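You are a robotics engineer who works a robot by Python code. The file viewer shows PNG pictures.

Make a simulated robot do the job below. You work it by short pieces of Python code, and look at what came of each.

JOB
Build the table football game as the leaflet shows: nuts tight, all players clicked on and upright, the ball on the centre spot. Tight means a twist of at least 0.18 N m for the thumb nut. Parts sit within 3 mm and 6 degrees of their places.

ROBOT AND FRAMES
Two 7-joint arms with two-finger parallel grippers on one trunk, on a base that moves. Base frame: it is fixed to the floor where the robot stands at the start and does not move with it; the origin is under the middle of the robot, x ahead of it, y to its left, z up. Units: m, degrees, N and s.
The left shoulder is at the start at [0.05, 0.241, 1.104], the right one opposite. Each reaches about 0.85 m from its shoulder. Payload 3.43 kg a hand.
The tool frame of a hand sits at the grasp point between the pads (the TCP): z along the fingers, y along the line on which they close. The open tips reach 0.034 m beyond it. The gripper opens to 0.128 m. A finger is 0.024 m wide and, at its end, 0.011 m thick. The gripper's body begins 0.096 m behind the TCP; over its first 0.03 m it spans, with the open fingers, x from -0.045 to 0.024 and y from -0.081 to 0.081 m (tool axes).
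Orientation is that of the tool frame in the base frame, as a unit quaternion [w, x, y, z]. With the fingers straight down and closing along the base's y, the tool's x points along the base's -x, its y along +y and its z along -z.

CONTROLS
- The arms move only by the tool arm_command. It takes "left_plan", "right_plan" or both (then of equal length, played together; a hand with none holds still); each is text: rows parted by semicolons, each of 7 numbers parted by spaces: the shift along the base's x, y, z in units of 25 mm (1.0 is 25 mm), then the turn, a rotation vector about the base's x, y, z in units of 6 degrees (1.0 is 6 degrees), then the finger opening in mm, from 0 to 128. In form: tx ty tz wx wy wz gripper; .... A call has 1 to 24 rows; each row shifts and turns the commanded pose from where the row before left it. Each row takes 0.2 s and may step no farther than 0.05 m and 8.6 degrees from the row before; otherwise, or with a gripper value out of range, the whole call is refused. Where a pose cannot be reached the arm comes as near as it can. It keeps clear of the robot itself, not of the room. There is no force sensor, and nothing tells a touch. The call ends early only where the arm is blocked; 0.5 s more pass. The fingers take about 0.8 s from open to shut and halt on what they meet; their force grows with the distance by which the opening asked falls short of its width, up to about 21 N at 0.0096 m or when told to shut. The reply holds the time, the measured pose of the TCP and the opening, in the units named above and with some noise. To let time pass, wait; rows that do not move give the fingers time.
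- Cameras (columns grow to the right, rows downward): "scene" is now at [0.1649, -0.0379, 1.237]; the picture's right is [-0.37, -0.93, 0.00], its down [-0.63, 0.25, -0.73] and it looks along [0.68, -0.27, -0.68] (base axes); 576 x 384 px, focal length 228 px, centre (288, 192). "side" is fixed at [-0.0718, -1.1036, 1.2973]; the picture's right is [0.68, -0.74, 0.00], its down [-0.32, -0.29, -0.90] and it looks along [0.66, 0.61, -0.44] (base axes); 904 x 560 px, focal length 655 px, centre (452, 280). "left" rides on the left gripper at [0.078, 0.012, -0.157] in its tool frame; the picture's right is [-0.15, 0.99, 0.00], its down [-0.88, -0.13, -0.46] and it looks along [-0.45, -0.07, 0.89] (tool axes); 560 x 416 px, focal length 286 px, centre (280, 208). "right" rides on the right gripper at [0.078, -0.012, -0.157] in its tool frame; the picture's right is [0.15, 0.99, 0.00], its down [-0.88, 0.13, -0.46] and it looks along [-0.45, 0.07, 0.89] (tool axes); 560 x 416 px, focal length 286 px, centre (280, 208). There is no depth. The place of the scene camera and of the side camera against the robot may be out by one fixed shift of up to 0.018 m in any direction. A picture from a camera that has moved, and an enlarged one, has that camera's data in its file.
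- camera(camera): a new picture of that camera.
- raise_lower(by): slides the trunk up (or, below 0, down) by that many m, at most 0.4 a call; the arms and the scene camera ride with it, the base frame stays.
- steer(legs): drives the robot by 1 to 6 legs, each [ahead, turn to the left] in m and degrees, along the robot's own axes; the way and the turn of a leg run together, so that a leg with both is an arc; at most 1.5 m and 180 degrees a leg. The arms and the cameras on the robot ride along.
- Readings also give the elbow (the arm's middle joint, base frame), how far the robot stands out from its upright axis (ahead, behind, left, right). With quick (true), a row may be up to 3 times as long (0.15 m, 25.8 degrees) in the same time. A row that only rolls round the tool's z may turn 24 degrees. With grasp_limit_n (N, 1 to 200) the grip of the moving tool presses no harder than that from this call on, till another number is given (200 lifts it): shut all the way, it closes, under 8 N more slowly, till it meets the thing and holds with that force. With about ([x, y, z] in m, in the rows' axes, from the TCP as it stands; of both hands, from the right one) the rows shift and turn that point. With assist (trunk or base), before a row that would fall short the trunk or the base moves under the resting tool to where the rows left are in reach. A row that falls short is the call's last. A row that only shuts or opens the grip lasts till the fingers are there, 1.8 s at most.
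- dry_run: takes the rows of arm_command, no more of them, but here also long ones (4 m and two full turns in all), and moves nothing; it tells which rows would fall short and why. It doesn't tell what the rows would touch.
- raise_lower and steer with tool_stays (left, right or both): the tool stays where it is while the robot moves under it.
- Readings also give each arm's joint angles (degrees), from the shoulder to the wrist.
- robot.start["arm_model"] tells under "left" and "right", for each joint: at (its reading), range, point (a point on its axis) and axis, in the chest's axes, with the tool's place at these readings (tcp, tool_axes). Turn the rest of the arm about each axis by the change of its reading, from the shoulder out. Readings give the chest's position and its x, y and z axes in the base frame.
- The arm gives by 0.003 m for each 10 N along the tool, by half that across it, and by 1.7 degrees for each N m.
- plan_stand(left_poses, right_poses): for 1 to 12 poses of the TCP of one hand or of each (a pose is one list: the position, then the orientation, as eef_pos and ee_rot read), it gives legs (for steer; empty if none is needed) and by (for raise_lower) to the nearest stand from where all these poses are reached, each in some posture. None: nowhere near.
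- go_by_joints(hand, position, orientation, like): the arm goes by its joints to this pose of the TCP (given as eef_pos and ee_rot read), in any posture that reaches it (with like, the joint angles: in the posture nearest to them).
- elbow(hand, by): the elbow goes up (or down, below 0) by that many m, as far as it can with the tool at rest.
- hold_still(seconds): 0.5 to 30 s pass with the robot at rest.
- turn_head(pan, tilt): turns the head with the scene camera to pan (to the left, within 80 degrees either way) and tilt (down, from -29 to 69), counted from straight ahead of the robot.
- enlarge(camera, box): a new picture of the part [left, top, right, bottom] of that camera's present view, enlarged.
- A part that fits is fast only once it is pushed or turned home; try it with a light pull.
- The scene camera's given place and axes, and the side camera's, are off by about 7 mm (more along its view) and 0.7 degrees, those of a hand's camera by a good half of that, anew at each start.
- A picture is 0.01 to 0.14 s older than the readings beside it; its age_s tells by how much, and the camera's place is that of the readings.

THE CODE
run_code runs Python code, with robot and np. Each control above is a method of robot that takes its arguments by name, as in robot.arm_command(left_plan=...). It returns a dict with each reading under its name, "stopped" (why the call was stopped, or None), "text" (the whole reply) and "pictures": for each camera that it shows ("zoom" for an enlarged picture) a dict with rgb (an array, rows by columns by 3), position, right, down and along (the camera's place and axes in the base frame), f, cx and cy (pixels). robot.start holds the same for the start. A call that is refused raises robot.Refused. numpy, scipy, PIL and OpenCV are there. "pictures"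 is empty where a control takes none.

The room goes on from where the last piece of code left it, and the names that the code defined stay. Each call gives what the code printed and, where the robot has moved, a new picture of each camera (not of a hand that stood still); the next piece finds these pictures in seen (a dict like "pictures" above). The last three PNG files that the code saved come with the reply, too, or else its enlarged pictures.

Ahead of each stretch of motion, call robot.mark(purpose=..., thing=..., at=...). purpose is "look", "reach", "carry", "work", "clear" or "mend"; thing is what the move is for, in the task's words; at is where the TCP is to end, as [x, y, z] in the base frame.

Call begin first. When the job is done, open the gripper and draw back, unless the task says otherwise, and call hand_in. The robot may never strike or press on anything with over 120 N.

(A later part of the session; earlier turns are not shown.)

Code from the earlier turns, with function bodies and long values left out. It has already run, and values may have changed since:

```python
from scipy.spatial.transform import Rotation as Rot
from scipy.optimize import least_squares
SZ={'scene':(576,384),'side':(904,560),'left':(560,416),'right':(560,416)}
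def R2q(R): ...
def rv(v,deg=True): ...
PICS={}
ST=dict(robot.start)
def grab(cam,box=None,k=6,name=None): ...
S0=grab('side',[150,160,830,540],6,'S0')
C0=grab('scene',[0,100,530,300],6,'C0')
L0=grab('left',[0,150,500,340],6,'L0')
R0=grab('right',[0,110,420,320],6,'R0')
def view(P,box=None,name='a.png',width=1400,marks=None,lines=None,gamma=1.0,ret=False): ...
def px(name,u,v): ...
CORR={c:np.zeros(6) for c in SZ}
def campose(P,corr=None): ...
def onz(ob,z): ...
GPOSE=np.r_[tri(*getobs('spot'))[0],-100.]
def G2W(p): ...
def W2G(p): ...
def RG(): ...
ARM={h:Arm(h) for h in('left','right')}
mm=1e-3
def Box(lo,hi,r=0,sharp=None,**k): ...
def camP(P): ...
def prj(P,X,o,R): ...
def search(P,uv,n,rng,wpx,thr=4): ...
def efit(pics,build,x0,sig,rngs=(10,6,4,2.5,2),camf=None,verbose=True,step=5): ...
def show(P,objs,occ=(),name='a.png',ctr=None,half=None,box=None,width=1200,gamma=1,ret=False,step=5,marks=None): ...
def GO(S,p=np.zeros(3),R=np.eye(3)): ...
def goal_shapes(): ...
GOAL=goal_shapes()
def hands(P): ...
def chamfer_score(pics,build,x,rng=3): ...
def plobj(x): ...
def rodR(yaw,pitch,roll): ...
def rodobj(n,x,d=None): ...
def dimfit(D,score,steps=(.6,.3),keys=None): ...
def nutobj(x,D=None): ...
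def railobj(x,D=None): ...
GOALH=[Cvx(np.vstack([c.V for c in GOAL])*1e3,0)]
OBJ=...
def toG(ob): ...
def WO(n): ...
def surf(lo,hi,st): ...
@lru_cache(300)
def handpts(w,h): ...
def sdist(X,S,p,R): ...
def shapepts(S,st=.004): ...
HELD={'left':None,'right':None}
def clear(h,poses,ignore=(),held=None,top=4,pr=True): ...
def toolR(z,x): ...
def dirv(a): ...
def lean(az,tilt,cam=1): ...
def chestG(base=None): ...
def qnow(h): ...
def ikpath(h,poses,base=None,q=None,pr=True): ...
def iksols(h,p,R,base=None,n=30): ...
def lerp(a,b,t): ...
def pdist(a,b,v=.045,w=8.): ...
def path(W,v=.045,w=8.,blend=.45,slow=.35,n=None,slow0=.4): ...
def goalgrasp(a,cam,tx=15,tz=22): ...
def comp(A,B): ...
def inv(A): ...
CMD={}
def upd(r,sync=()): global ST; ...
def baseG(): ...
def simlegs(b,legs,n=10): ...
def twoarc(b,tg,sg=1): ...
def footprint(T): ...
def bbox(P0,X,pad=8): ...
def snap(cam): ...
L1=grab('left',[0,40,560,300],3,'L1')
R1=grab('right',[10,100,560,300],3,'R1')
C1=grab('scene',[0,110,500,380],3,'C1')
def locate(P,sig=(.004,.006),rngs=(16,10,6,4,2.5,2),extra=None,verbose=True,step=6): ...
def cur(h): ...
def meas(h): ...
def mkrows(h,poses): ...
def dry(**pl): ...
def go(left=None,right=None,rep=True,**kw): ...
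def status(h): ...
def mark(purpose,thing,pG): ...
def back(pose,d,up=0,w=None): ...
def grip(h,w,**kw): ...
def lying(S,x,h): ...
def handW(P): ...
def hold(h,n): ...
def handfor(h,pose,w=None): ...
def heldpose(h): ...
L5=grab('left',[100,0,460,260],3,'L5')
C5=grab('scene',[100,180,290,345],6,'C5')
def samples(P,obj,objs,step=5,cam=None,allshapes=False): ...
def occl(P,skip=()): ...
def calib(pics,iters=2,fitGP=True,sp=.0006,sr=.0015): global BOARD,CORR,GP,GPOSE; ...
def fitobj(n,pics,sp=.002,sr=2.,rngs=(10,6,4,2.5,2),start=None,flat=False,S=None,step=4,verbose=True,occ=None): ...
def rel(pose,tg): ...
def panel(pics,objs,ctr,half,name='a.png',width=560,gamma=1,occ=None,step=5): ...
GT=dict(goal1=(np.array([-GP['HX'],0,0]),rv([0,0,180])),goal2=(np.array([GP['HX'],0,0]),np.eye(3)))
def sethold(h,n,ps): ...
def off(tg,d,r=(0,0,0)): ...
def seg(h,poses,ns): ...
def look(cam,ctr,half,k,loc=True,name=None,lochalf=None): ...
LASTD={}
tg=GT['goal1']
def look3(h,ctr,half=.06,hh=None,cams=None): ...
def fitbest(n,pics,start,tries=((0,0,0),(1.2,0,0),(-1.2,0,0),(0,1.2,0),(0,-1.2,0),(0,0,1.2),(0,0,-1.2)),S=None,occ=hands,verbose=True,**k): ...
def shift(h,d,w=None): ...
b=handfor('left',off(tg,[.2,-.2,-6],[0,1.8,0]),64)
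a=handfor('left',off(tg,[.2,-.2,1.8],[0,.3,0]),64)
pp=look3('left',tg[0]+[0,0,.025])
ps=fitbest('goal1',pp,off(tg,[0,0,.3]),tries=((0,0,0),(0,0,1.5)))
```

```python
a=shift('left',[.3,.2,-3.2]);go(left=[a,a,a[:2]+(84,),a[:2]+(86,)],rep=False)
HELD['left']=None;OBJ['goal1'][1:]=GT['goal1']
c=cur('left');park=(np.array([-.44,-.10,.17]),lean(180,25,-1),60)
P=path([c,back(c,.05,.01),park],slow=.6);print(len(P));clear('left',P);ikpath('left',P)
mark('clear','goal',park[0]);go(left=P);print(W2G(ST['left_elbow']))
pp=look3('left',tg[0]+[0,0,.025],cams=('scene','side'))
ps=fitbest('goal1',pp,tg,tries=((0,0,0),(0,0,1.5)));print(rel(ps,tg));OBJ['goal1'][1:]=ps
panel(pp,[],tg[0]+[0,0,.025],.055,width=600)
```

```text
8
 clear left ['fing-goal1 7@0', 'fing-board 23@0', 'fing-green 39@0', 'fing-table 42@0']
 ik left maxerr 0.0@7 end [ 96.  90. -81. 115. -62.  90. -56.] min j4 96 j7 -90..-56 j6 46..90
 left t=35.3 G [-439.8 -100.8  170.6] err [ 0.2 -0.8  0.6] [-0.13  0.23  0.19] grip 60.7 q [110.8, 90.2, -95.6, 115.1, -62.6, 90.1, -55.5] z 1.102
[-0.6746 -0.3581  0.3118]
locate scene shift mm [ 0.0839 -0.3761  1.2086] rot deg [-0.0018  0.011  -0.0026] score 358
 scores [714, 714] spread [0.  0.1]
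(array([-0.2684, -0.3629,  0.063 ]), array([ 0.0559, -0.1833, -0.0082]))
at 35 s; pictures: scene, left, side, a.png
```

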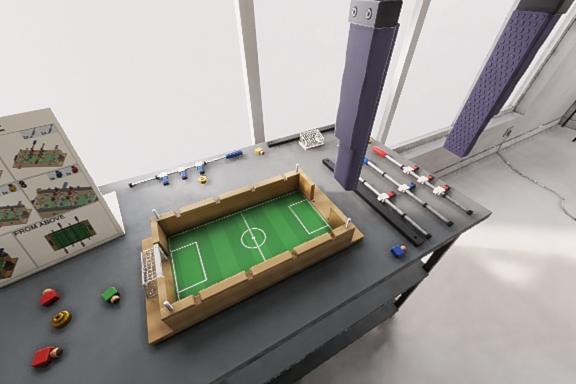

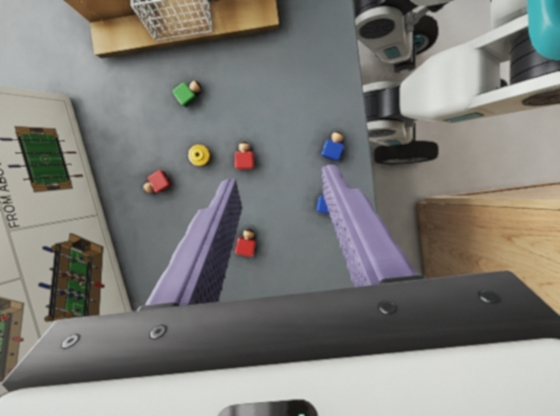

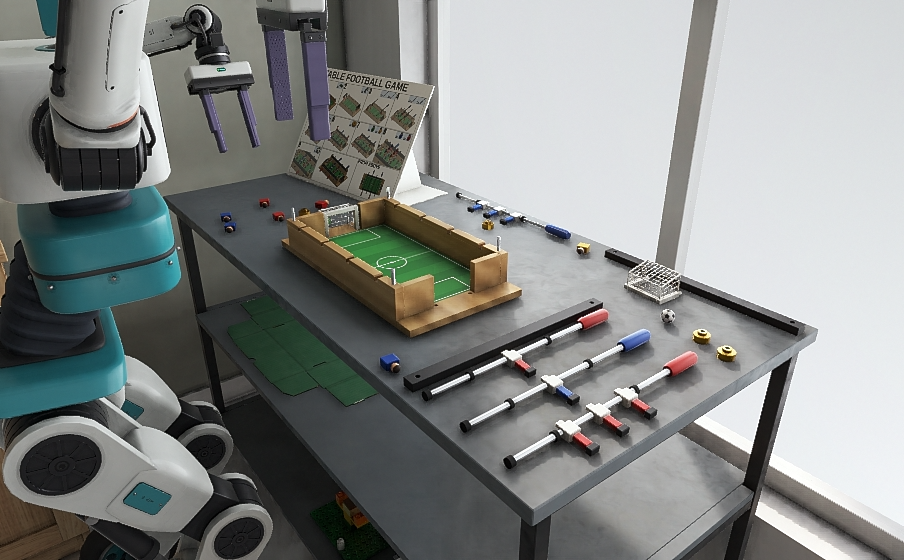

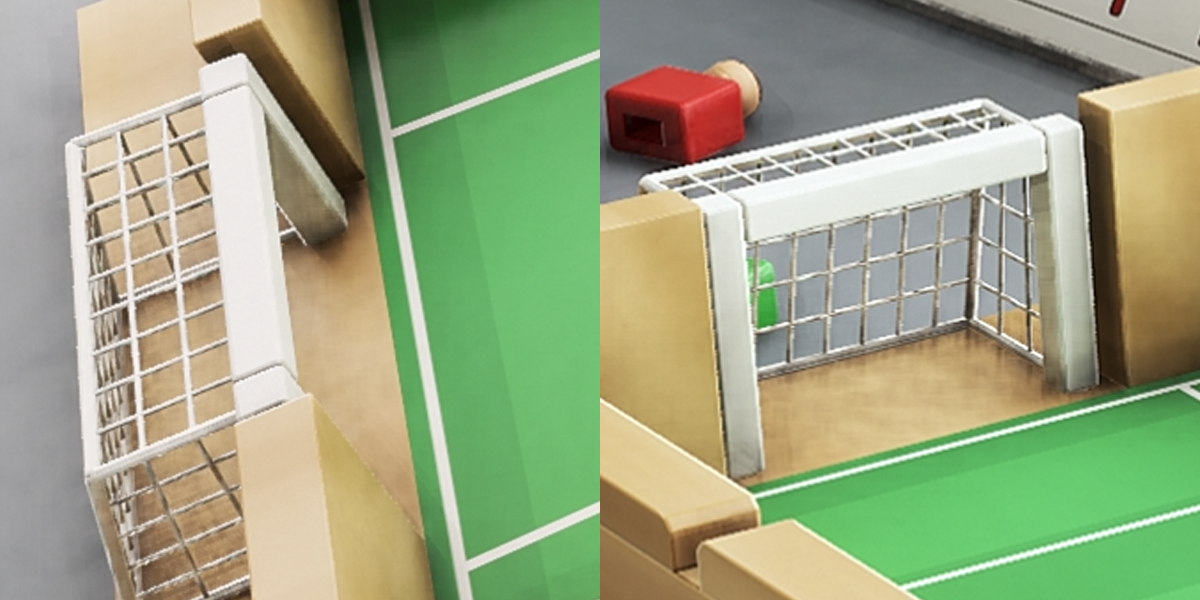

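```python
L6=grab('left',[340,0,560,300],3,'L6');view(L6,None,'a.png',900)
print(baseG())
B1=(baseG()[0],baseG()[1],96)
def rodgrasp(y,cam,d=5.5):
    # lying rod: +x_rod is up when roll=-90 ; tool z=-x_rod, tool x=cam*y_rod
    R=toolR([-1,0,0],[0,cam,0]);return np.array([-d,y,0])*mm-R[:,2]*.034,R
print(OBJ['rk'][2],OBJ['b3'][2])
ZR=.0502
def rodT(x,far,phi):
    """legs phi deg below horizontal"""
    return np.array([x*mm,0,ZR]),rv([0,0,0 if far else 180])@rv([0,-90+phi,0])
for a in(45,50,55):
    g=goalgrasp(a,1,15,25);pk=comp(OBJ['goal2'][1:],g);pl=comp(GT['goal2'],g);print('goal2',a);clear('right',[pk+(88,)]);clear('right',[pl+(76,)],ignore=['goal2']);print(iksols('right',*pk,B1,10))
for n,x,far,phi in(('rk',-135,0,40),('bk',135,1,45),('r3',45,0,45)):
    for cam in(1,-1):
        g=rodgrasp(27,cam);pk=comp(OBJ[n][1:],g);pl=comp(rodT(x,far,phi),g);print(n,cam);clear('right',[pk+(24,)],ignore=[n]);clear('right',[pl+(14,)],ignore=[n])
        print('  pick',[s for s in iksols('right',*pk,B1,16) if s[5]>0 and s[2]<0][:2]);print('  place',[s for s in iksols('right',*pl,B1,16) if s[2]<0][:3])
```

```text
(np.float64(-134.4505899440726), np.float64(-484.17228942660097), np.float64(83.97856858645156))
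[[ 0.0623  0.0015 -0.9981]
 [-0.011   0.9999  0.0008]
 [ 0.998   0.0109  0.0623]] [[-0.0033  0.9995 -0.0325]
 [-0.0992  0.032   0.9945]
 [ 0.9951  0.0065  0.0991]]
goal2 45
 clear right ['fing-goal2 5@0', 'fing-table 11@0', 'fing-ball 34@0', 'fing-rail2 43@0']
 clear right ['fing-board 3@0', 'fing-table 33@0']
[array([ 93.,  18., 135.,  38., -84., -37., -68.]), array([ 79.,  11.,  94.,  38., 134.,  50., 121.]), array([ 92.,  17., 134.,  38.,  97.,  37., 112.]), array([ 57.,  25.,  21.,  38.,  15., -58., -29.]), array([ 68.,  13.,  66.,  38., -22., -56., -48.])]
goal2 50
 clear right ['fing-goal2 5@0', 'fing-table 10@0', 'fing-ball 30@0', 'body-rk 32@0']
 clear right ['fing-board 2@0', 'fing-table 33@0']
[array([ 94.,  17., 138.,  45., -70., -35., -85.]), array([  93.,   48., -136.,   45.,  -41.,   13.,  164.]), array([ 71.,   9.,  81.,  45., 154.,  53., 119.]), array([ 94.,  17., 140.,  45., 108.,  34.,  95.]), array([ 52.,  22.,  27.,  45.,  16., -55., -32.]), array([ 64.,  11.,  65.,  45., -14., -56., -53.])]
goal2 55
 clear right ['fing-goal2 5@0', 'fing-table 9@0', 'body-rk 16@0', 'body-rail1 21@0']
 clear right ['fing-board 1@0', 'fing-table 34@0']
[array([  93.,   49., -139.,   49.,  -22.,    4.,  147.]), array([ 78.,   7., 101.,  50., 150.,  49., 101.]), array([ 94.,  17., 142.,  50., 122.,  34.,  79.]), array([ 48.,  20.,  31.,  50.,  19., -52., -36.]), array([ 61.,   9.,  65.,  50.,  -5., -54., -57.])]
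rk 1
 clear right ['fing-rail1 1@0', 'fing-table 2@0', 'fing-bk 36@0']
 clear right ['fing-board 6@0', 'fing-goal1 10@0']
  pick [array([  30.,   72.,  -22.,   81., -103.,   96.,    4.]), array([ 124.,   77., -141.,   81.,  -76.,   72.,    4.])]
  place [array([  99.,  -17., -118.,   55.,  -77.,  109., -108.]), array([ 103.,  -19., -125.,   55.,  111., -105.,   70.])]
rk -1
 clear right ['fing-rail1 1@0', 'fing-table 2@0', 'fing-bk 36@0']
 clear right ['fing-board 6@0', 'fing-goal1 10@0']
  pick [array([-40., 128.,  -8.,  81., -36.,  50., 167.])]
  place [array([  96.,  -16., -113.,   55.,   98., -112., -108.]), array([  96.,  -16., -113.,   55.,  -82.,  112.,   72.])]
bk 1
 clear right ['fing-table 2@0', 'fing-rk 11@0', 'fing-r3 36@0']
 clear right ['fing-board 3@0', 'fing-table 50@0']
  pick [array([  36.,   71.,  -23.,   64., -107.,   96.,  -11.]), array([-56., 141., -31.,  64.,  12.,  55., -49.])]
  place [array([ 32.,  47.,  -4.,  80., -88., 105.,  16.]), array([ 113.,   67., -136.,   80.,  -27.,   66.,   -8.]), array([  32.,   48.,   -5.,   80.,   93., -104., -164.])]
bk -1
 clear right ['fing-table 2@0', 'fing-rk 11@0', 'fing-r3 36@0']
 clear right ['fing-board 3@0', 'fing-table 50@0']
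  pick [array([ 103.,   78., -117.,   64.,  -78.,   78.,  169.])]
  place [array([  34.,   54.,  -14.,   80.,  -80.,   98., -164.]), array([ 117.,   64., -144.,   80.,  -22.,   65.,  169.]), array([ 34.,  55., -15.,  80., 101., -97.,  15.])]
r3 1
 clear right ['fing-table 2@0', 'fing-bk 11@0']
 clear right ['fing-board 34@0', 'body-board 48@0', 'fing-table 50@0']
  pick [array([  53.,   64.,  -21.,   37., -125.,   97.,  -32.])]
  place [array([ 100.,   14., -116.,   91.,  -88.,  111., -102.])]
r3 -1
 clear right ['fing-table 2@0', 'fing-bk 11@0']
 clear right ['body-board 27@0', 'fing-board 34@0', 'fing-table 50@0']
  pick [array([ 78.,  72., -82.,  37., -87.,  85., 151.])]
  place [array([  99.,   14., -115.,   91.,   91., -112., -102.])]
at 35 s; pictures: a.png
```

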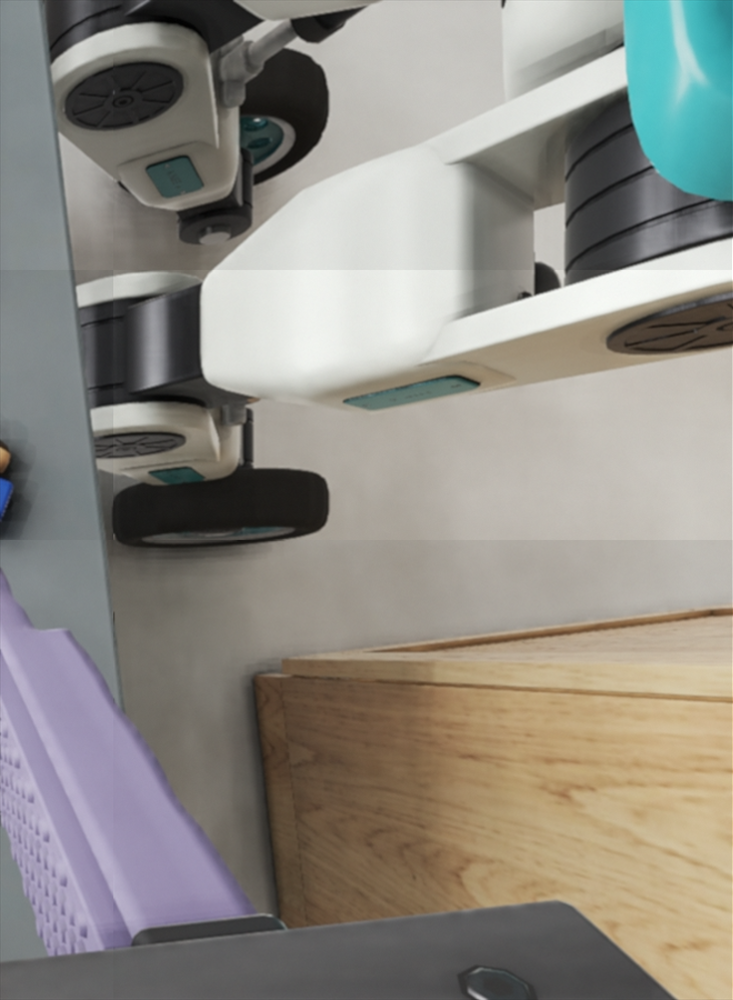

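```python
print('cab corner',W2G(onz(px('a.png',256,676),0)))
g2=goalgrasp(48,1,16,25);pk=comp(OBJ['goal2'][1:],g2)+(86,)
mark('reach','goal',pk[0])
r=robot.steer(legs=[[0,11]]);upd(r,('left','right'));print(baseG(),W2G(ST['left_elbow']));LASTD.pop('scene',None)
c=cur('right');pre=back(pk,.06,.01,92)
P=path([c,(np.array([.32,.12,.2]),lerp(c,pre,.6)[1],100),pre],slow=.5);print(len(P));clear('right',P);ikpath('right',P+[pk]);dry(right=P+[pk])
```

```text
cab corner [-0.5201 -0.5729 -0.7966]
(np.float64(-134.64743428061948), np.float64(-484.2076773789211), np.float64(94.97015583746229)) [-0.6893 -0.4655  0.3114]
14
 clear right ['fing-goal2 41@13', 'fing-ball 43@13']
 ik right maxerr 128.7@14 end [ -63.  131.   19.   61.  -60.    8. -169.] min j4 61 j7 -169..-132 j6 8..91
 dry: right hand would fall short: row 15 (row 15: joint 1, 7 at its end (1 is at the shoulder); short by 0.063 m and 0.0 degrees; another posture of the arm reaches the last pose; with assist the robot looks for a place from which the rows are in reach)
at 37 s; pictures: scene, right, left, side
```

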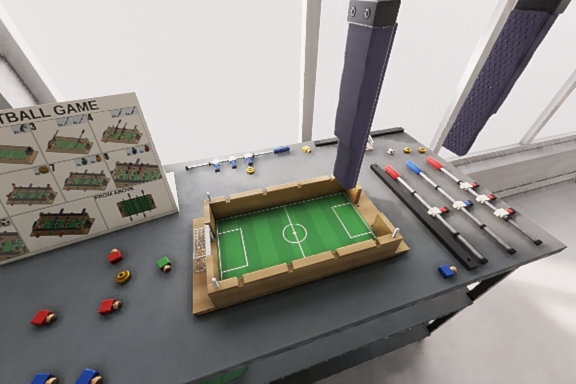

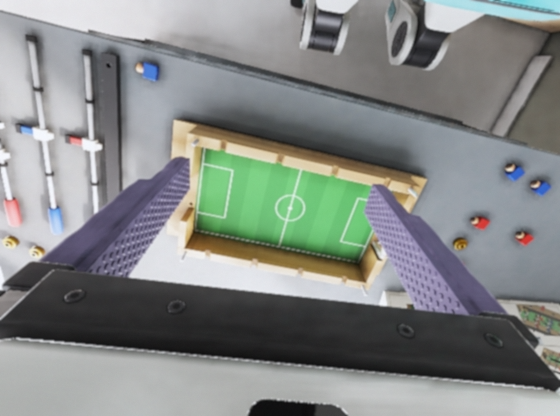

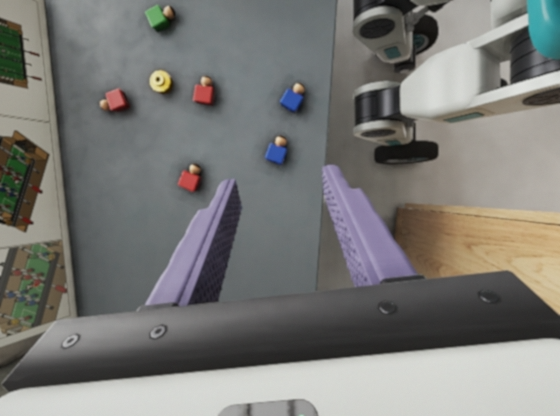

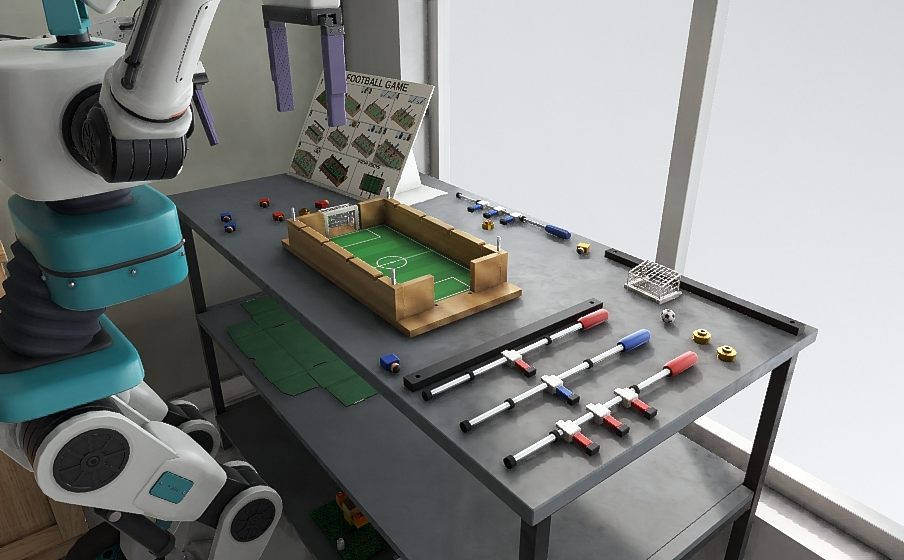

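```python
def jpath(h,q1,n=20,w=None):
    c,Rc=chestG();q0=qnow(h);out=[];E=[]
    for t in np.linspace(0,1,n):
        p,R,J,Pn=ARM[h].fk(q0+(np.radians(q1)-q0)*t,True);out.append((c+Rc@p,Rc@R,w or cur(h)[2]));E.append(c+Rc@Pn[3])
    return out,np.array(E)
g2=goalgrasp(48,-1,16,25);pk=comp(OBJ['goal2'][1:],g2)+(86,);pre=back(pk,.07,.05,100)
c_,Rc_=chestG()
for q0 in([93,45,-130,50,-50,20,-3],[75,58,-90,55,-100,30,20]):
    q,e=ARM['right'].ik((pre[0]-c_)@Rc_,Rc_.T@pre[1],np.radians(q0));q=np.degrees(q);print(q,e)
    J,E=jpath('right',q);print(np.array([j[0] for j in J])[::2]*1e3);print(E[::4]*1e3);clear('right',J)
    pl=comp(GT['goal2'],g2)+(70,);P=path([pre,pk,back(pk,.03,.08),(pl[0]+[.05,0,.08],pl[1],70),pl]);ikpath('right',P,q=np.radians(q));clear('right',P,ignore=['goal2'])
```

```text
[ 118.3629   58.2943 -142.7972   68.8154  -77.8355   23.1074   16.3403] 4.4215350038346774e-05
[[  56.775  -163.8441  328.1831]
 [ 124.1962 -105.9529  347.7837]
 [ 204.0571  -62.3006  346.3868]
 [ 274.9386  -26.568   315.0066]
 [ 319.2867    9.7361  258.6235]
 [ 331.3577   50.1286  191.9505]
 [ 319.6114   92.4561  130.9983]
 [ 302.5003  133.5801   87.9214]
 [ 299.9439  173.2123   72.1993]
 [ 324.6969  211.8452   94.4119]]
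[[ 291.8144 -349.8845  542.7621]
 [ 366.5003 -424.3767  467.1396]
 [ 406.0283 -423.6583  365.0335]
 [ 406.4308 -355.6615  301.4173]
 [ 376.9421 -270.6595  315.3967]]
 clear right ['fing-board 29@15', 'fing-rail1 32@16', 'fing-rk 37@15', 'fing-table 46@16']
 ik right maxerr 0.1@0 end [ 75.  76. -86.  76. -48.  79.  86.] min j4 50 j7 4..87 j6 22..94
 clear right ['fing-board 3@21', 'fing-table 33@21', 'fing-ball 44@1']
[  86.5347   65.8164  -89.5012   68.8109 -102.3801   40.0938   16.2631] 4.3757007261397505e-05
[[  56.775  -163.8441  328.1831]
 [ 116.9726 -104.5444  351.6113]
 [ 192.538   -58.9785  361.6542]
 [ 269.5065  -24.0959  349.8675]
 [ 334.2574    6.5305  315.5738]
 [ 377.4085   38.8054  265.4855]
 [ 396.0511   75.6928  210.554 ]
 [ 393.6601  117.1153  162.1389]
 [ 377.9413  161.422   129.448 ]
 [ 357.6316  206.8444  118.9562]]
[[ 291.8144 -349.8845  542.7621]
 [ 358.4033 -408.8378  480.0346]
 [ 399.2396 -419.285   393.3865]
 [ 409.6039 -378.0067  318.3744]
 [ 391.1353 -303.697   285.5607]]
 clear right []
 ik right maxerr 0.0@17 end [ 70.  76. -79.  76. -50.  80.  87.] min j4 50 j7 5..88 j6 33..95
 clear right ['fing-board 3@21', 'fing-table 33@21', 'fing-ball 44@1']
at 37 s; pictures: none, as the robot has not moved
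```

```python
def gobj(h,pose,like):
    r=robot.go_by_joints(hand=h,position=[float(v) for v in G2W(pose[0])],orientation=R2q(RG()@pose[1]),like=[float(v) for v in like]);upd(r)
    CMD[h]=(G2W(pose[0]),RG()@pose[1],CMD[h][2]);status(h)
    if r['stopped']: upd(r,(h,))
gobj('right',pre,q)
R7=look('right',OBJ['goal2'][1]+[0,-.02,0],.11,3,loc=False)
show(R7,[WO('goal2'),WO('ball'),WO('rail2')],hands(R7),'a.png',width=1000)
ps=fitbest('goal2',[R7],OBJ['goal2'][1:],flat=True,tries=((0,0,0),(2,0,0),(-2,0,0),(0,2,0),(0,-2,0)));print(rel(ps,OBJ['goal2'][1:]))
```

```text
right t=40.9 G [347.4 229.5 124.2] err [-0.7  0.   0.7] [-0.02 -0.2   0.09] grip 128.3 q [81.8, 65.5, -82.9, 68.9, -105.2, 41.6, 16.1] z 1.106
 scores [326, 288, 221, 220, 186] spread [0.  3.7 3.3 3.2 6.1]
(array([ 3.8499, -0.5568,  0.4389]), array([-0.0027, -0.0009,  0.0696]))
at 41 s; pictures: scene, right, side, a.png
```

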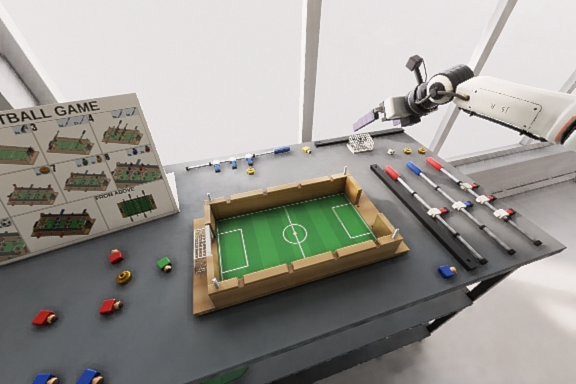

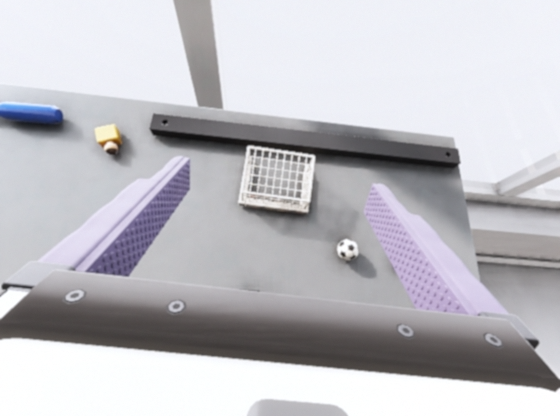

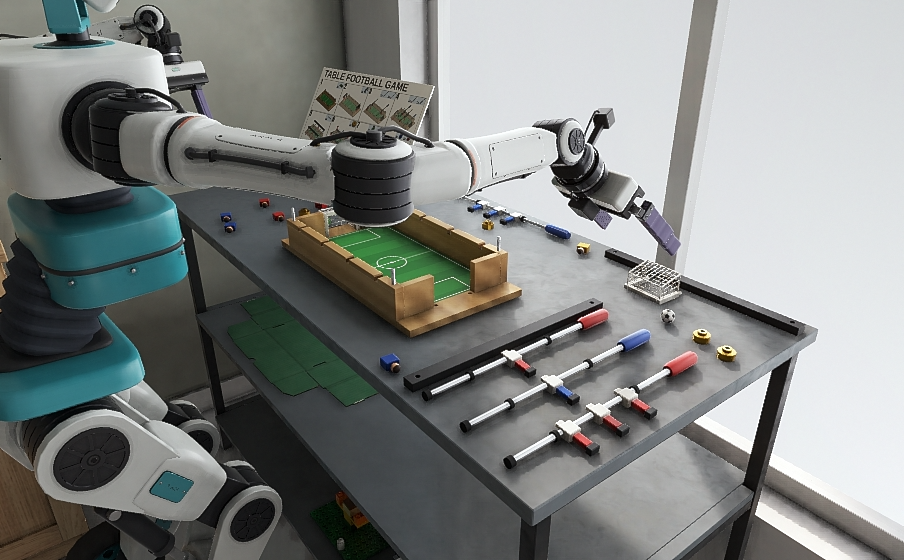

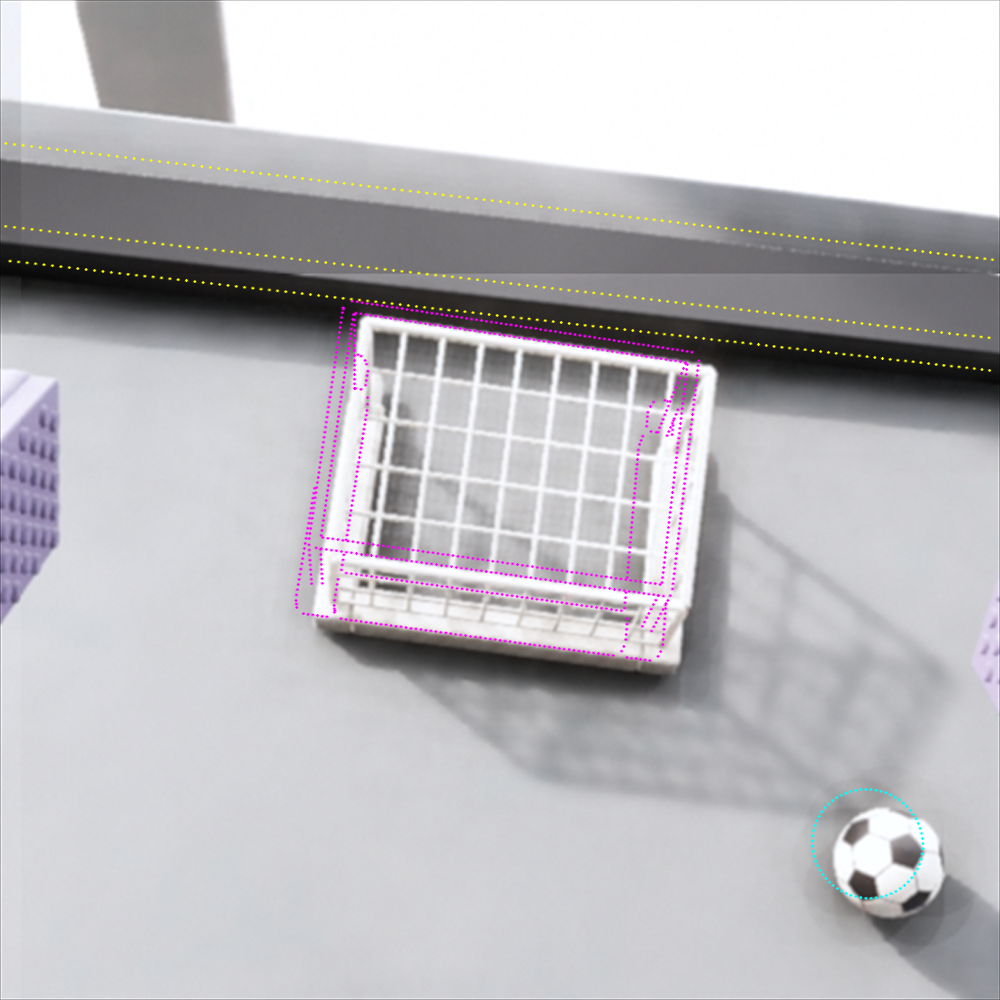

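```python
R7=grab('right',[0,85,480,290],3,'R7');occl(R7)
def fobjs(P): return [GO(*o) for o in P['objs']] if 'objs' in P else [WO('board')]
def locate2(P,names,start=np.zeros(6),sig=(.004,.006),rngs=(20,14,10,6,4,2.5,2)):
    P['objs']=[list(OBJ[n]) for n in names];P.pop('d',None);o,R=campose(P);F=fobjs(P);occ=hands(P)
    x=efit([P],lambda x,P:(F,occ),start,[sig[0]]*3+[sig[1]]*3,rngs=rngs,camf=lambda x,P:(o+x[:3],Rot.from_rotvec(x[3:]).as_matrix()@R),verbose=False)
    P['d']=x;print('locate2',x[:3]*1e3,np.degrees(x[3:]),chamfer_score([P],lambda x,P:(F,occ),0))
locate2(R7,['goal2','ball','rail2','yellow','b3'],np.r_[RG()@[-.004,.003,0],0,0,0])
show(R7,fobjs(R7),hands(R7),'a.png',width=1600)
def handeye(pics,sp=.001,sr=.002):
    """camera poses in G are known from locate; solve GPOSE and mounts"""
    global GPOSE,CORR
    T=[(P,W2G(camP(P)[0]),RG().T@camP(P)[1],P.get('piv')) for P in pics];cams=list(SZ)
    def res(x,pr=False):
        Rg=rv([0,0,x[3]]);co={c:x[4+6*j:][:6] for j,c in enumerate(cams)};r=[]
        for P,o,R,piv in T:
            o2,R2=campose(P,co);d=.25 if P['cam'] in('left','right') else .5
            dp=x[:3]+Rg@(o+R[:,2]*d)-(o2+R2[:,2]*d);dr=Rot.from_matrix(Rg@R@R2.T).as_rotvec();s=sp if P['cam'] in('left','right') else .002
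            if pr: print(P['name'],(dp*1e3).round(2),np.degrees(dr).round(2));P['d']=np.r_[x[:3]+Rg@o-o2,dr]
            r+=list(dp/s)+list(dr/sr)
        for c in cams: r+=list(co[c]/([.01]*6 if c in('scene','side') else [.003]*3+[.005]*3))
        return np.array(r)
    s=least_squares(res,np.r_[GPOSE,np.concatenate([CORR[c] for c in cams])],x_scale='jac');x=s.x;res(x,True)
    GPOSE=x[:4];CORR={c:x[4+6*j:][:6] for j,c in enumerate(cams)};print(GPOSE)
    for c in cams: print(c,CORR[c][:3]*1e3,np.degrees(CORR[c][3:]))
L6=grab('left',[0,0,380,260],3,'L6b');occl(L6);locate2(L6,['green','nut1','redA','redB','redC','blueA','blueB'],rngs=(12,8,6,4,2))
HE=[L0,L1,L5,PICS['left26'],L6,R0,R1,R7,C0,C1,C5,S0]
ALLP=lambda:[P for P in PICS.values()]
camG={k:(W2G(camP(P)[0]),RG().T@camP(P)[1]) for k,P in PICS.items()}
def rebase():
    for k,P in PICS.items():
        if k in camG:
            o,R=campose(P);P['d']=np.r_[G2W(camG[k][0])-o,Rot.from_matrix(RG()@camG[k][1]@R.T).as_rotvec()];P.pop('occ',None)
G_old=GPOSE.copy();handeye(HE);rebase();print((GPOSE-G_old)*[1e3,1e3,1e3,1],S0['d'])
```

```text
locate2 [-0.6883  3.8525 -1.2642] [-0.1103 -0.8307 -0.0167] 1089.9428355986524
locate2 [-0.4625 -0.9152 -0.4534] [-0.1752 -0.0518 -0.0179] 370.2562966393784
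L0 [ 0.65 -0.56 -0.13] [-0.04 -0.03  0.01]
L1 [ 0.19 -0.89  0.33] [-0.01 -0.07 -0.04]
L5 [-0.53  0.72 -0.1 ] [ 0.03  0.1  -0.  ]
left26 [-0.33  0.    0.67] [ 0.04  0.01 -0.01]
L6b [-0.31 -1.49 -0.45] [-0.14 -0.04 -0.02]
R0 [-0.41  0.95 -0.02] [-0.01 -0.28 -0.01]
R1 [0.31 0.3  0.23] [-0.12 -0.29  0.02]
R7 [ 0.45  1.25 -0.42] [-0.11 -0.56 -0.03]
C0 [-1.71  0.13  0.17] [0.01 0.03 0.01]
C1 [ 0.81 -0.41  0.06] [-0.01 -0.03  0.  ]
C5 [ 1.06 -0.38 -0.6 ] [-0.01 -0.01 -0.01]
S0 [-0.24 -0.47 -0.09] [ 0.01 -0.   -0.02]
[   0.6678   -0.2926    0.7957 -100.2643]
scene [-0.3546  1.2288 12.5277] [ 0.1666 -0.109   0.2913]
side [  4.6874   7.4556 -10.111 ] [-0.0419  0.4676  0.2512]
left [-0.9613 -2.7094 -0.7026] [ 0.0904  0.1004 -0.0812]
right [ 0.0715 -0.7082  1.5729] [-0.1192 -0.2345  0.0349]
[-0.5231 -0.8459 -0.9904 -0.0727] [-0.0003 -0.0004 -0.0001  0.0001 -0.0001 -0.0003]
at 41 s; pictures: a.png
```

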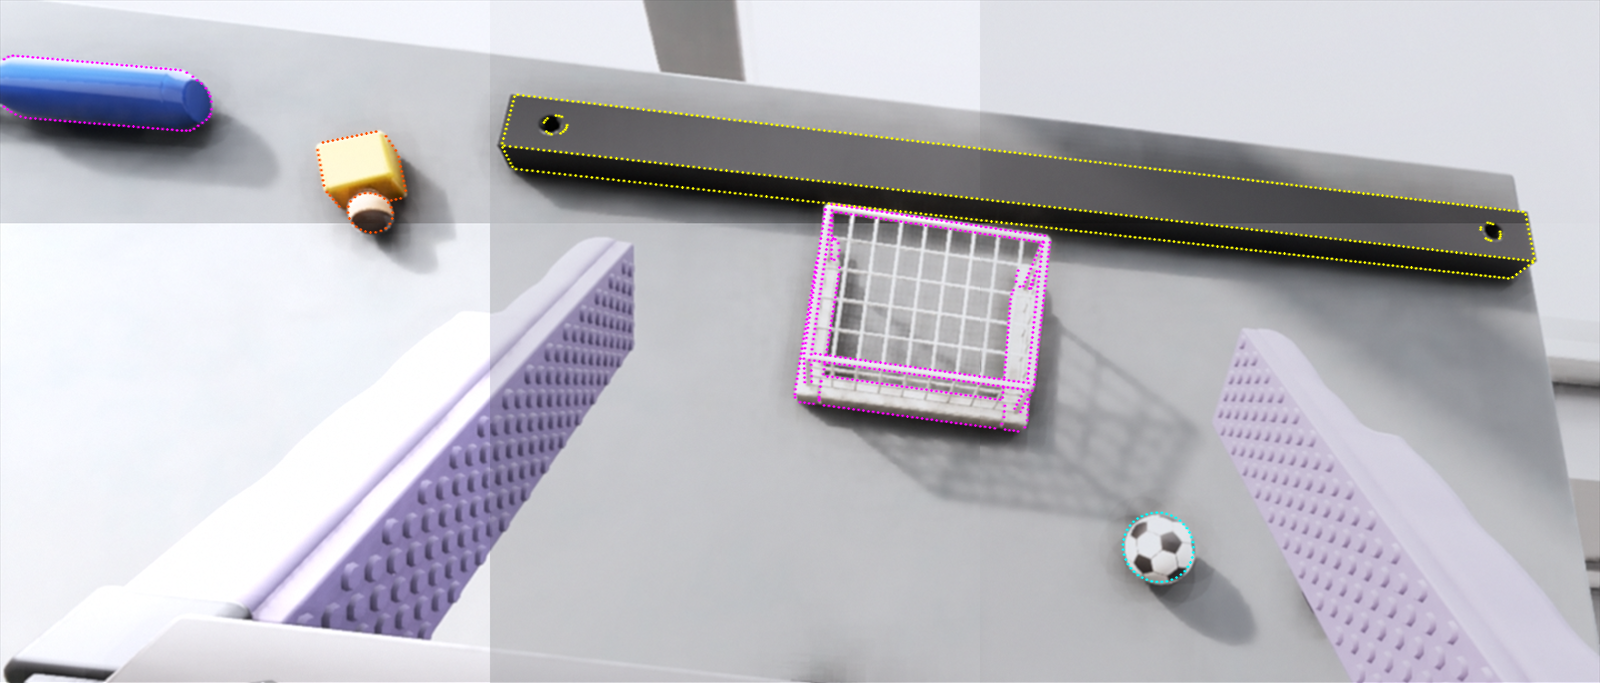

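```python
def trueG(P): p,R=handW(P);return W2G(p),RG().T@R
def handerr(P):
    h=P['cam'];t=trueG(P);c=cur(h);d=t[0]-c[0];dR=t[1]@c[1].T;print(' true-cmd',(d*1e3).round(1),Rot.from_matrix(dR).as_rotvec(degrees=True).round(2));return d,dR
def fix(pose,e): return (pose[0]-e[0],e[1].T@pose[1],*pose[2:])
e=handerr(R7)
pk=comp(OBJ['goal2'][1:],g2)+(86,);c=cur('right')
P=path([c,back(pk,.04,.015,90),pk],v=.03);clear('right',P);P=[fix(p,e) for p in P];print(len(P))
if dry(right=P):
    go(right=P+[P[-1][:2]+(80,),P[-1][:2]+(77,)]);grip('right',68,grasp_limit_n=5)
R8=look('right',OBJ['goal2'][1]+[0,-.02,0],.07,3,loc=False);S8=look('side',OBJ['goal2'][1]+[0,-.02,0.02],.06,6)
panel([R8,S8],[WO('goal2')],OBJ['goal2'][1]+[0,-.025,0.02],.06,width=700)
```

```text
true-cmd [-0.5 -0.4 -0.1] [ 0.42 -0.23  0.11]
 clear right ['fing-goal2 4@5', 'fing-table 11@5', 'fing-ball 28@5', 'fing-rail2 43@5']
6
 dry: every row is in reach
 right t=43.3 G [350.7 281.9  24.4] err [ 0.  -0.  -2.3] [-0.25 -0.02  0.1 ] grip 77.3 q [74.1, 48.7, -84.2, 39.9, -89.6, 30.7, -2.9] z 1.103
 right t=44.1 G [350.8 281.9  24.4] err [ 0.1  0.  -2.3] [-0.25 -0.02  0.1 ] grip 72.2 q [74.1, 48.7, -84.2, 39.9, -89.6, 30.7, -2.9] z 1.103
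at 44 s; pictures: scene, right, side, a.png
```

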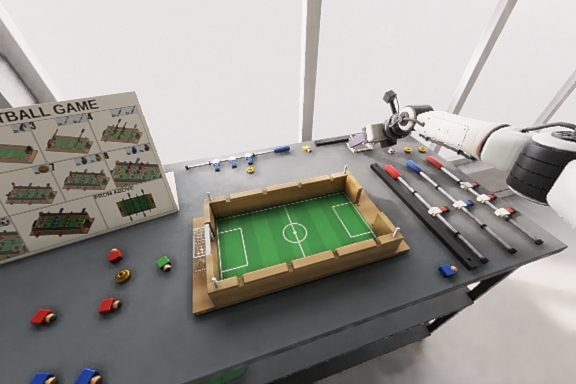

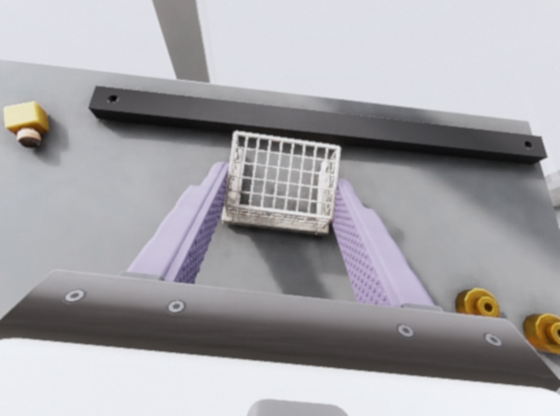

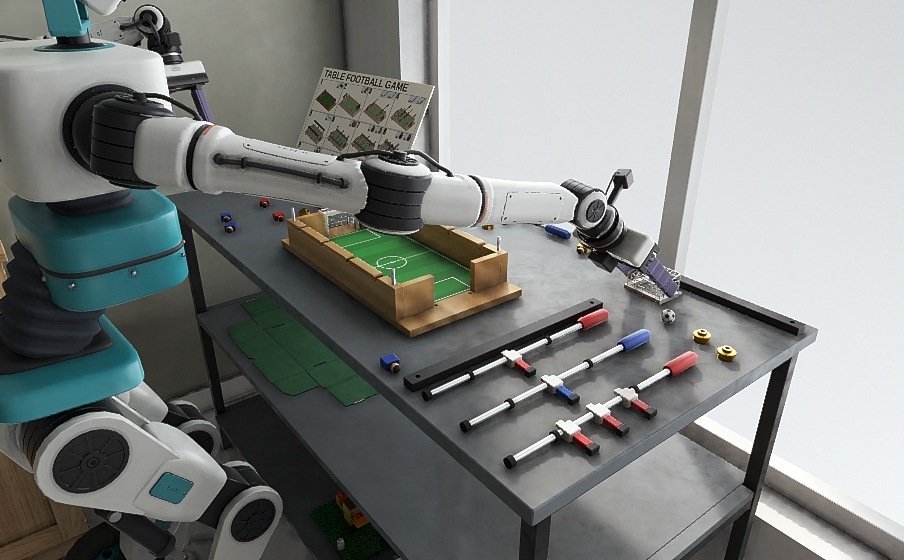

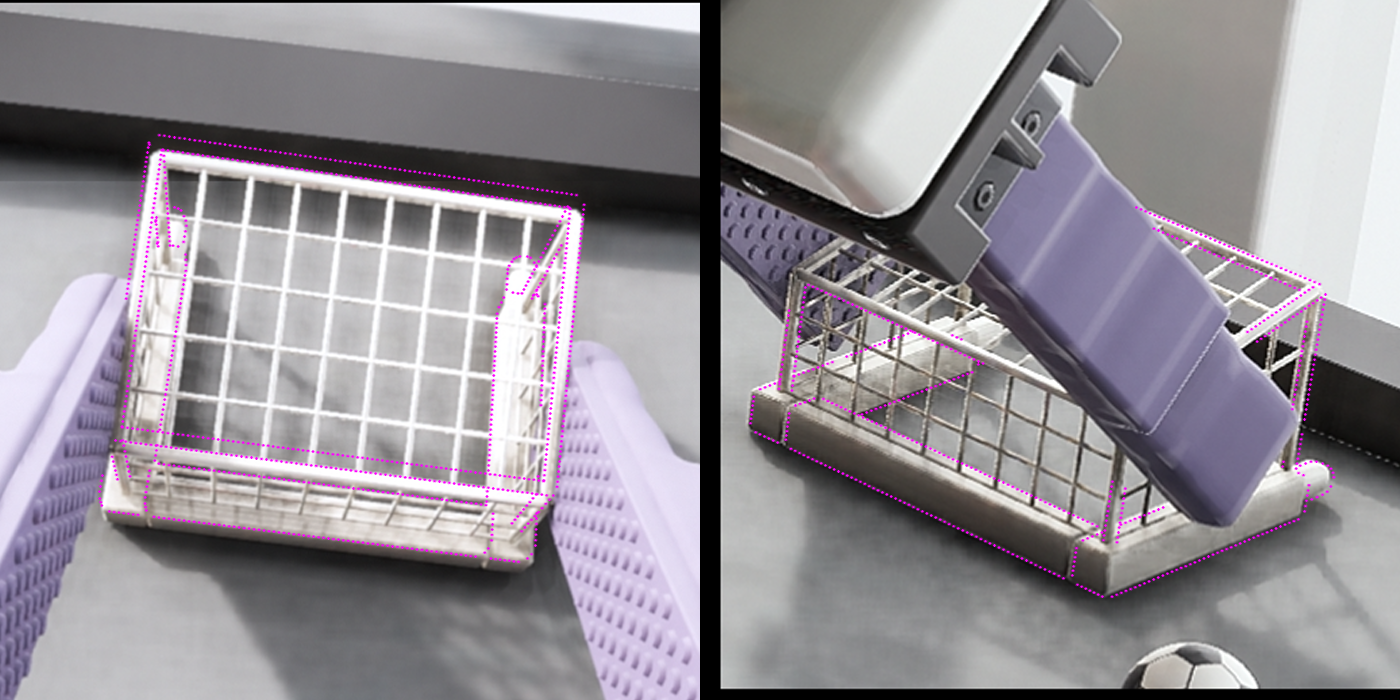

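```python
def look(cam,ctr,half,k,loc=True,name=None):
    P0=snap(cam);u,z=prj(P0,G2W(ctr),*camP(P0));hh=np.array(half)*np.ones(2)*P0['f']/z
    P=grab(cam,[*(u-hh),*(u+hh)],k,name or '%s%d'%(cam,len(PICS)));occl(P)
    if cam=='side': P['d']=S0['d'].copy()
    elif loc:
        ex=[GO(GOALH if v[0][:4]=='goal' else OBJ[v[0]][0],*heldpose(h)) for h,v in HELD.items() if v]
        locate(P,sig=(.002,.004) if cam!='scene' else (.002,.001),rngs=(12,8,6,4,2.5,2),extra=ex)
    return P
HELD['right']=('goal2',*comp(inv(meas('right')),OBJ['goal2'][1:]))
c=cur('right');c=c[:2]+(65,);tg=GT['goal2'];hov=handfor('right',off(tg,[14,0,16]),65)
W=[c,(c[0]+[0,-.02,.07],c[1],65),(hov[0]+[.05,.02,.07],lerp(c,hov,.92)[1],65),hov]
P=path(W,v=.04,w=8,slow0=.3);print(len(P));clear('right',P,top=6);ikpath('right',P)
if dry(right=P):
    mark('carry','goal',handfor('right',tg)[0]);go(right=[c]+P+[hov],grasp_limit_n=10)
    pp=look3('right',tg[0]+[0,0,.03])
    ps=fitbest('goal2',pp,heldpose('right'),tries=[(0,0,0)]+[tuple(s*2*np.eye(3)[i]) for i in range(3) for s in(1,-1)]);print(rel(ps,tg))
    panel(pp,[GO(GOAL,*ps)],ps[0]+[.01,0,.02],.055,width=620)
```

```text
19
 clear right ['held-board 7@18', 'fing-board 15@18', 'held-table 23@18', 'held-rail2 23@0', 'fing-table 31@0', 'held-rk 38@7']
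 ik right maxerr 0.0@14 end [ 71.  76. -78.  74. -49.  83.  87.] min j4 45 j7 1..87 j6 32..96
 dry: every row is in reach
 right t=48.7 G [236.9  -0.4  65.5] err [ 0.4  0.2 -0.3] [0.13 0.05 0.29] grip 72.0 q [73.8, 76.1, -82.6, 73.6, -48.3, 81.6, 85.4] z 1.107
locate right shift mm [-0.2633 -2.481  -2.3134] rot deg [ 0.2366 -0.0556 -0.0779] score 747
locate scene shift mm [-1.3435  0.6001  1.2791] rot deg [0.0209 0.0223 0.0138] score 262
 scores [1009, 985, 977, 976, 921, 896, 852] spread [0.  1.2 1.3 1.3 1.9 3.1 2.7]
(array([13.9657,  0.8193, 16.56  ]), array([0.1803, 0.0636, 0.4444]))
at 49 s; pictures: scene, right, side, a.png
```

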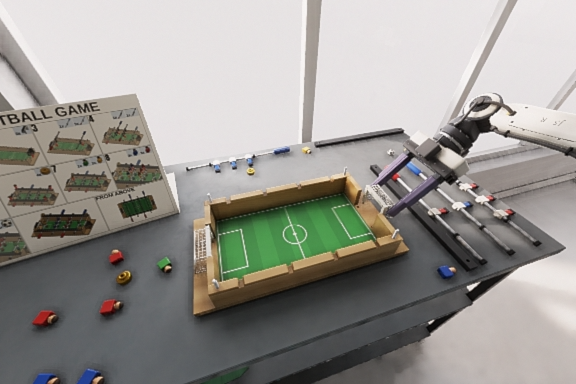

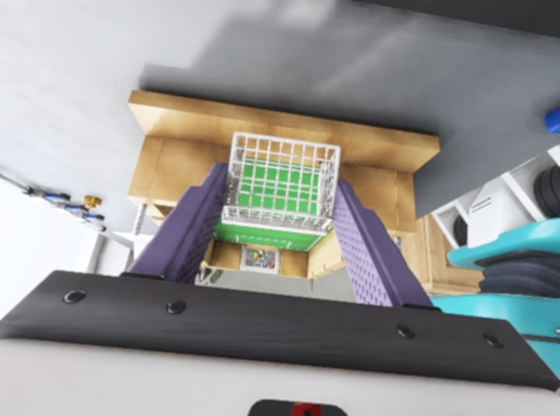

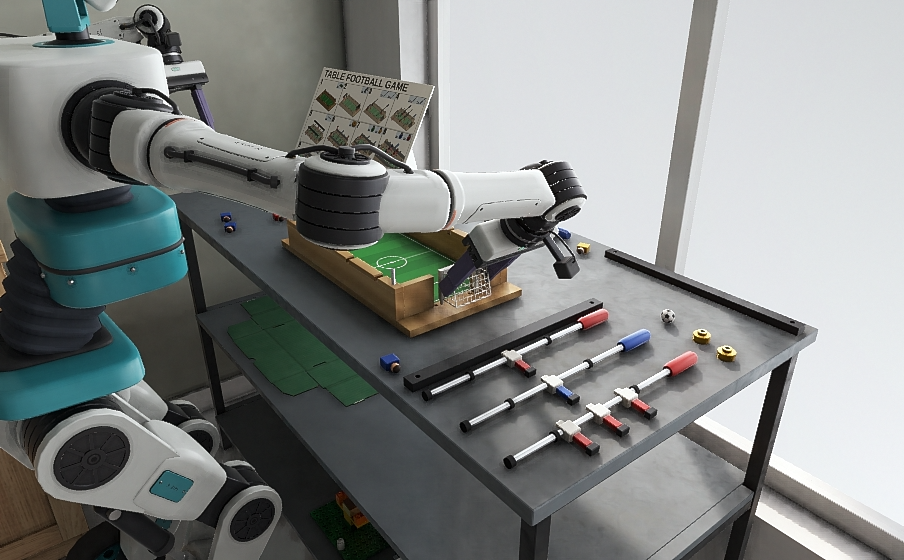

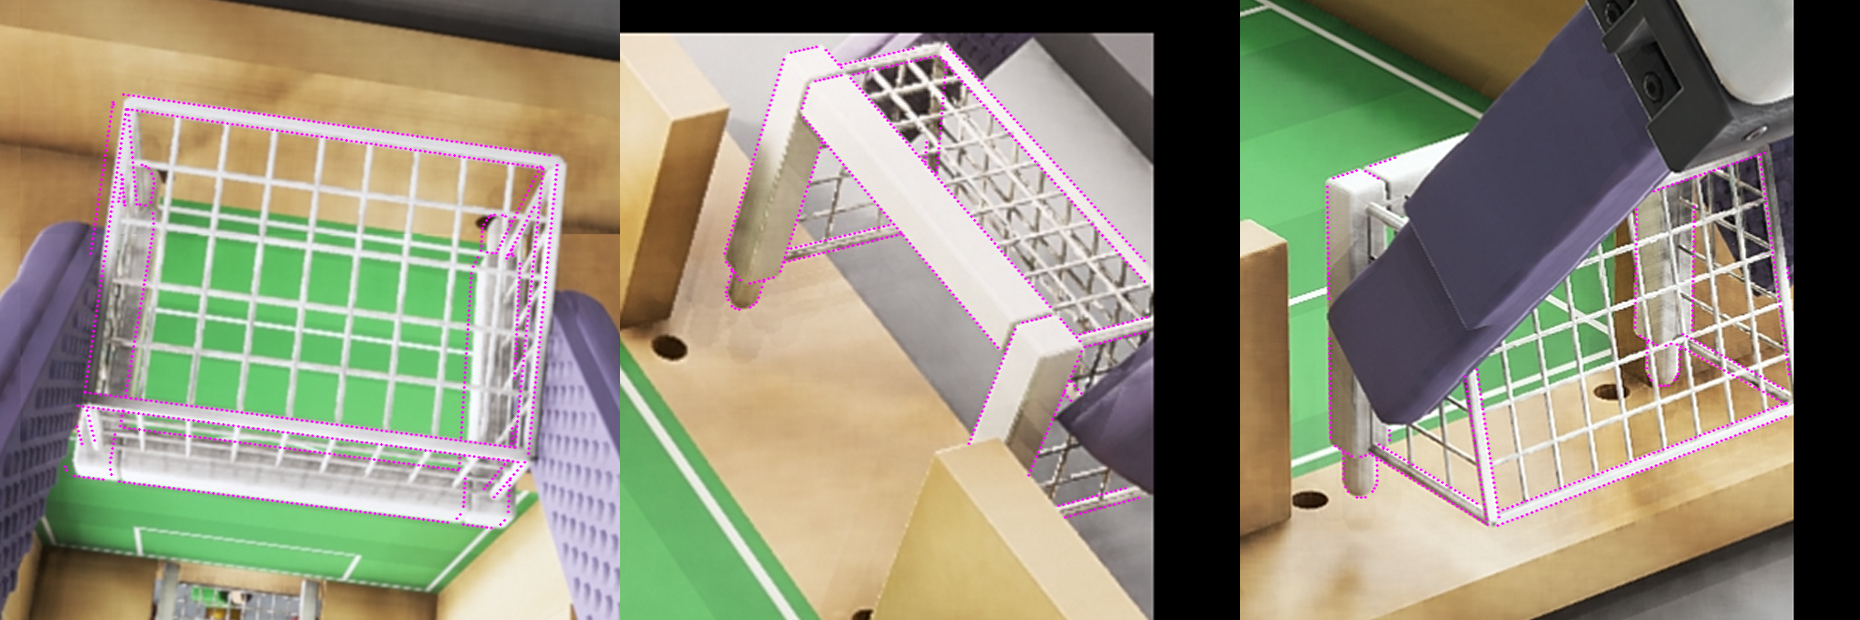

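```python
ps=fitbest('goal2',pp[1:],ps,tries=((0,0,0),(0,1,0),(0,-1,0)));print(rel(ps,tg))
P=pp[0];print(rel(fitbest('goal2',[P],ps),tg))
ih=comp(inv(ps),trueG(P));print('finger corners in goal frame',[(ih[0]+ih[1]@np.array([x,0,.034]))*1e3 for x in(-.012,.012)])
show(P,[WO('board')],occl(P,['goal2']),'a.png',width=1000)
F=[Box([-12,s*36,0],[12,s*47,34]) for s in(1,-1)]
panel(pp[1:],[GO(F,*meas('right'))],ps[0]+[.015,0,.03],.055,'b.png',width=800,occ=lambda P:[])
```

```text
scores [586, 586, 584] spread [0. 0. 0.]
(array([13.8657,  0.7261, 16.7052]), array([0.2344, 0.1215, 0.2967]))
 scores [647, 643, 640, 526, 522, 518, 511] spread [0.  0.  0.1 0.5 5.6 0.9 2. ]
(array([13.3161, -0.4927, 16.2359]), array([ 0.4096, -0.0923,  0.0523]))
finger corners in goal frame [array([ 6.829 , -1.5144, 31.602 ]), array([24.4639, -1.6228, 15.3233])]
at 49 s; pictures: a.png, b.png
```

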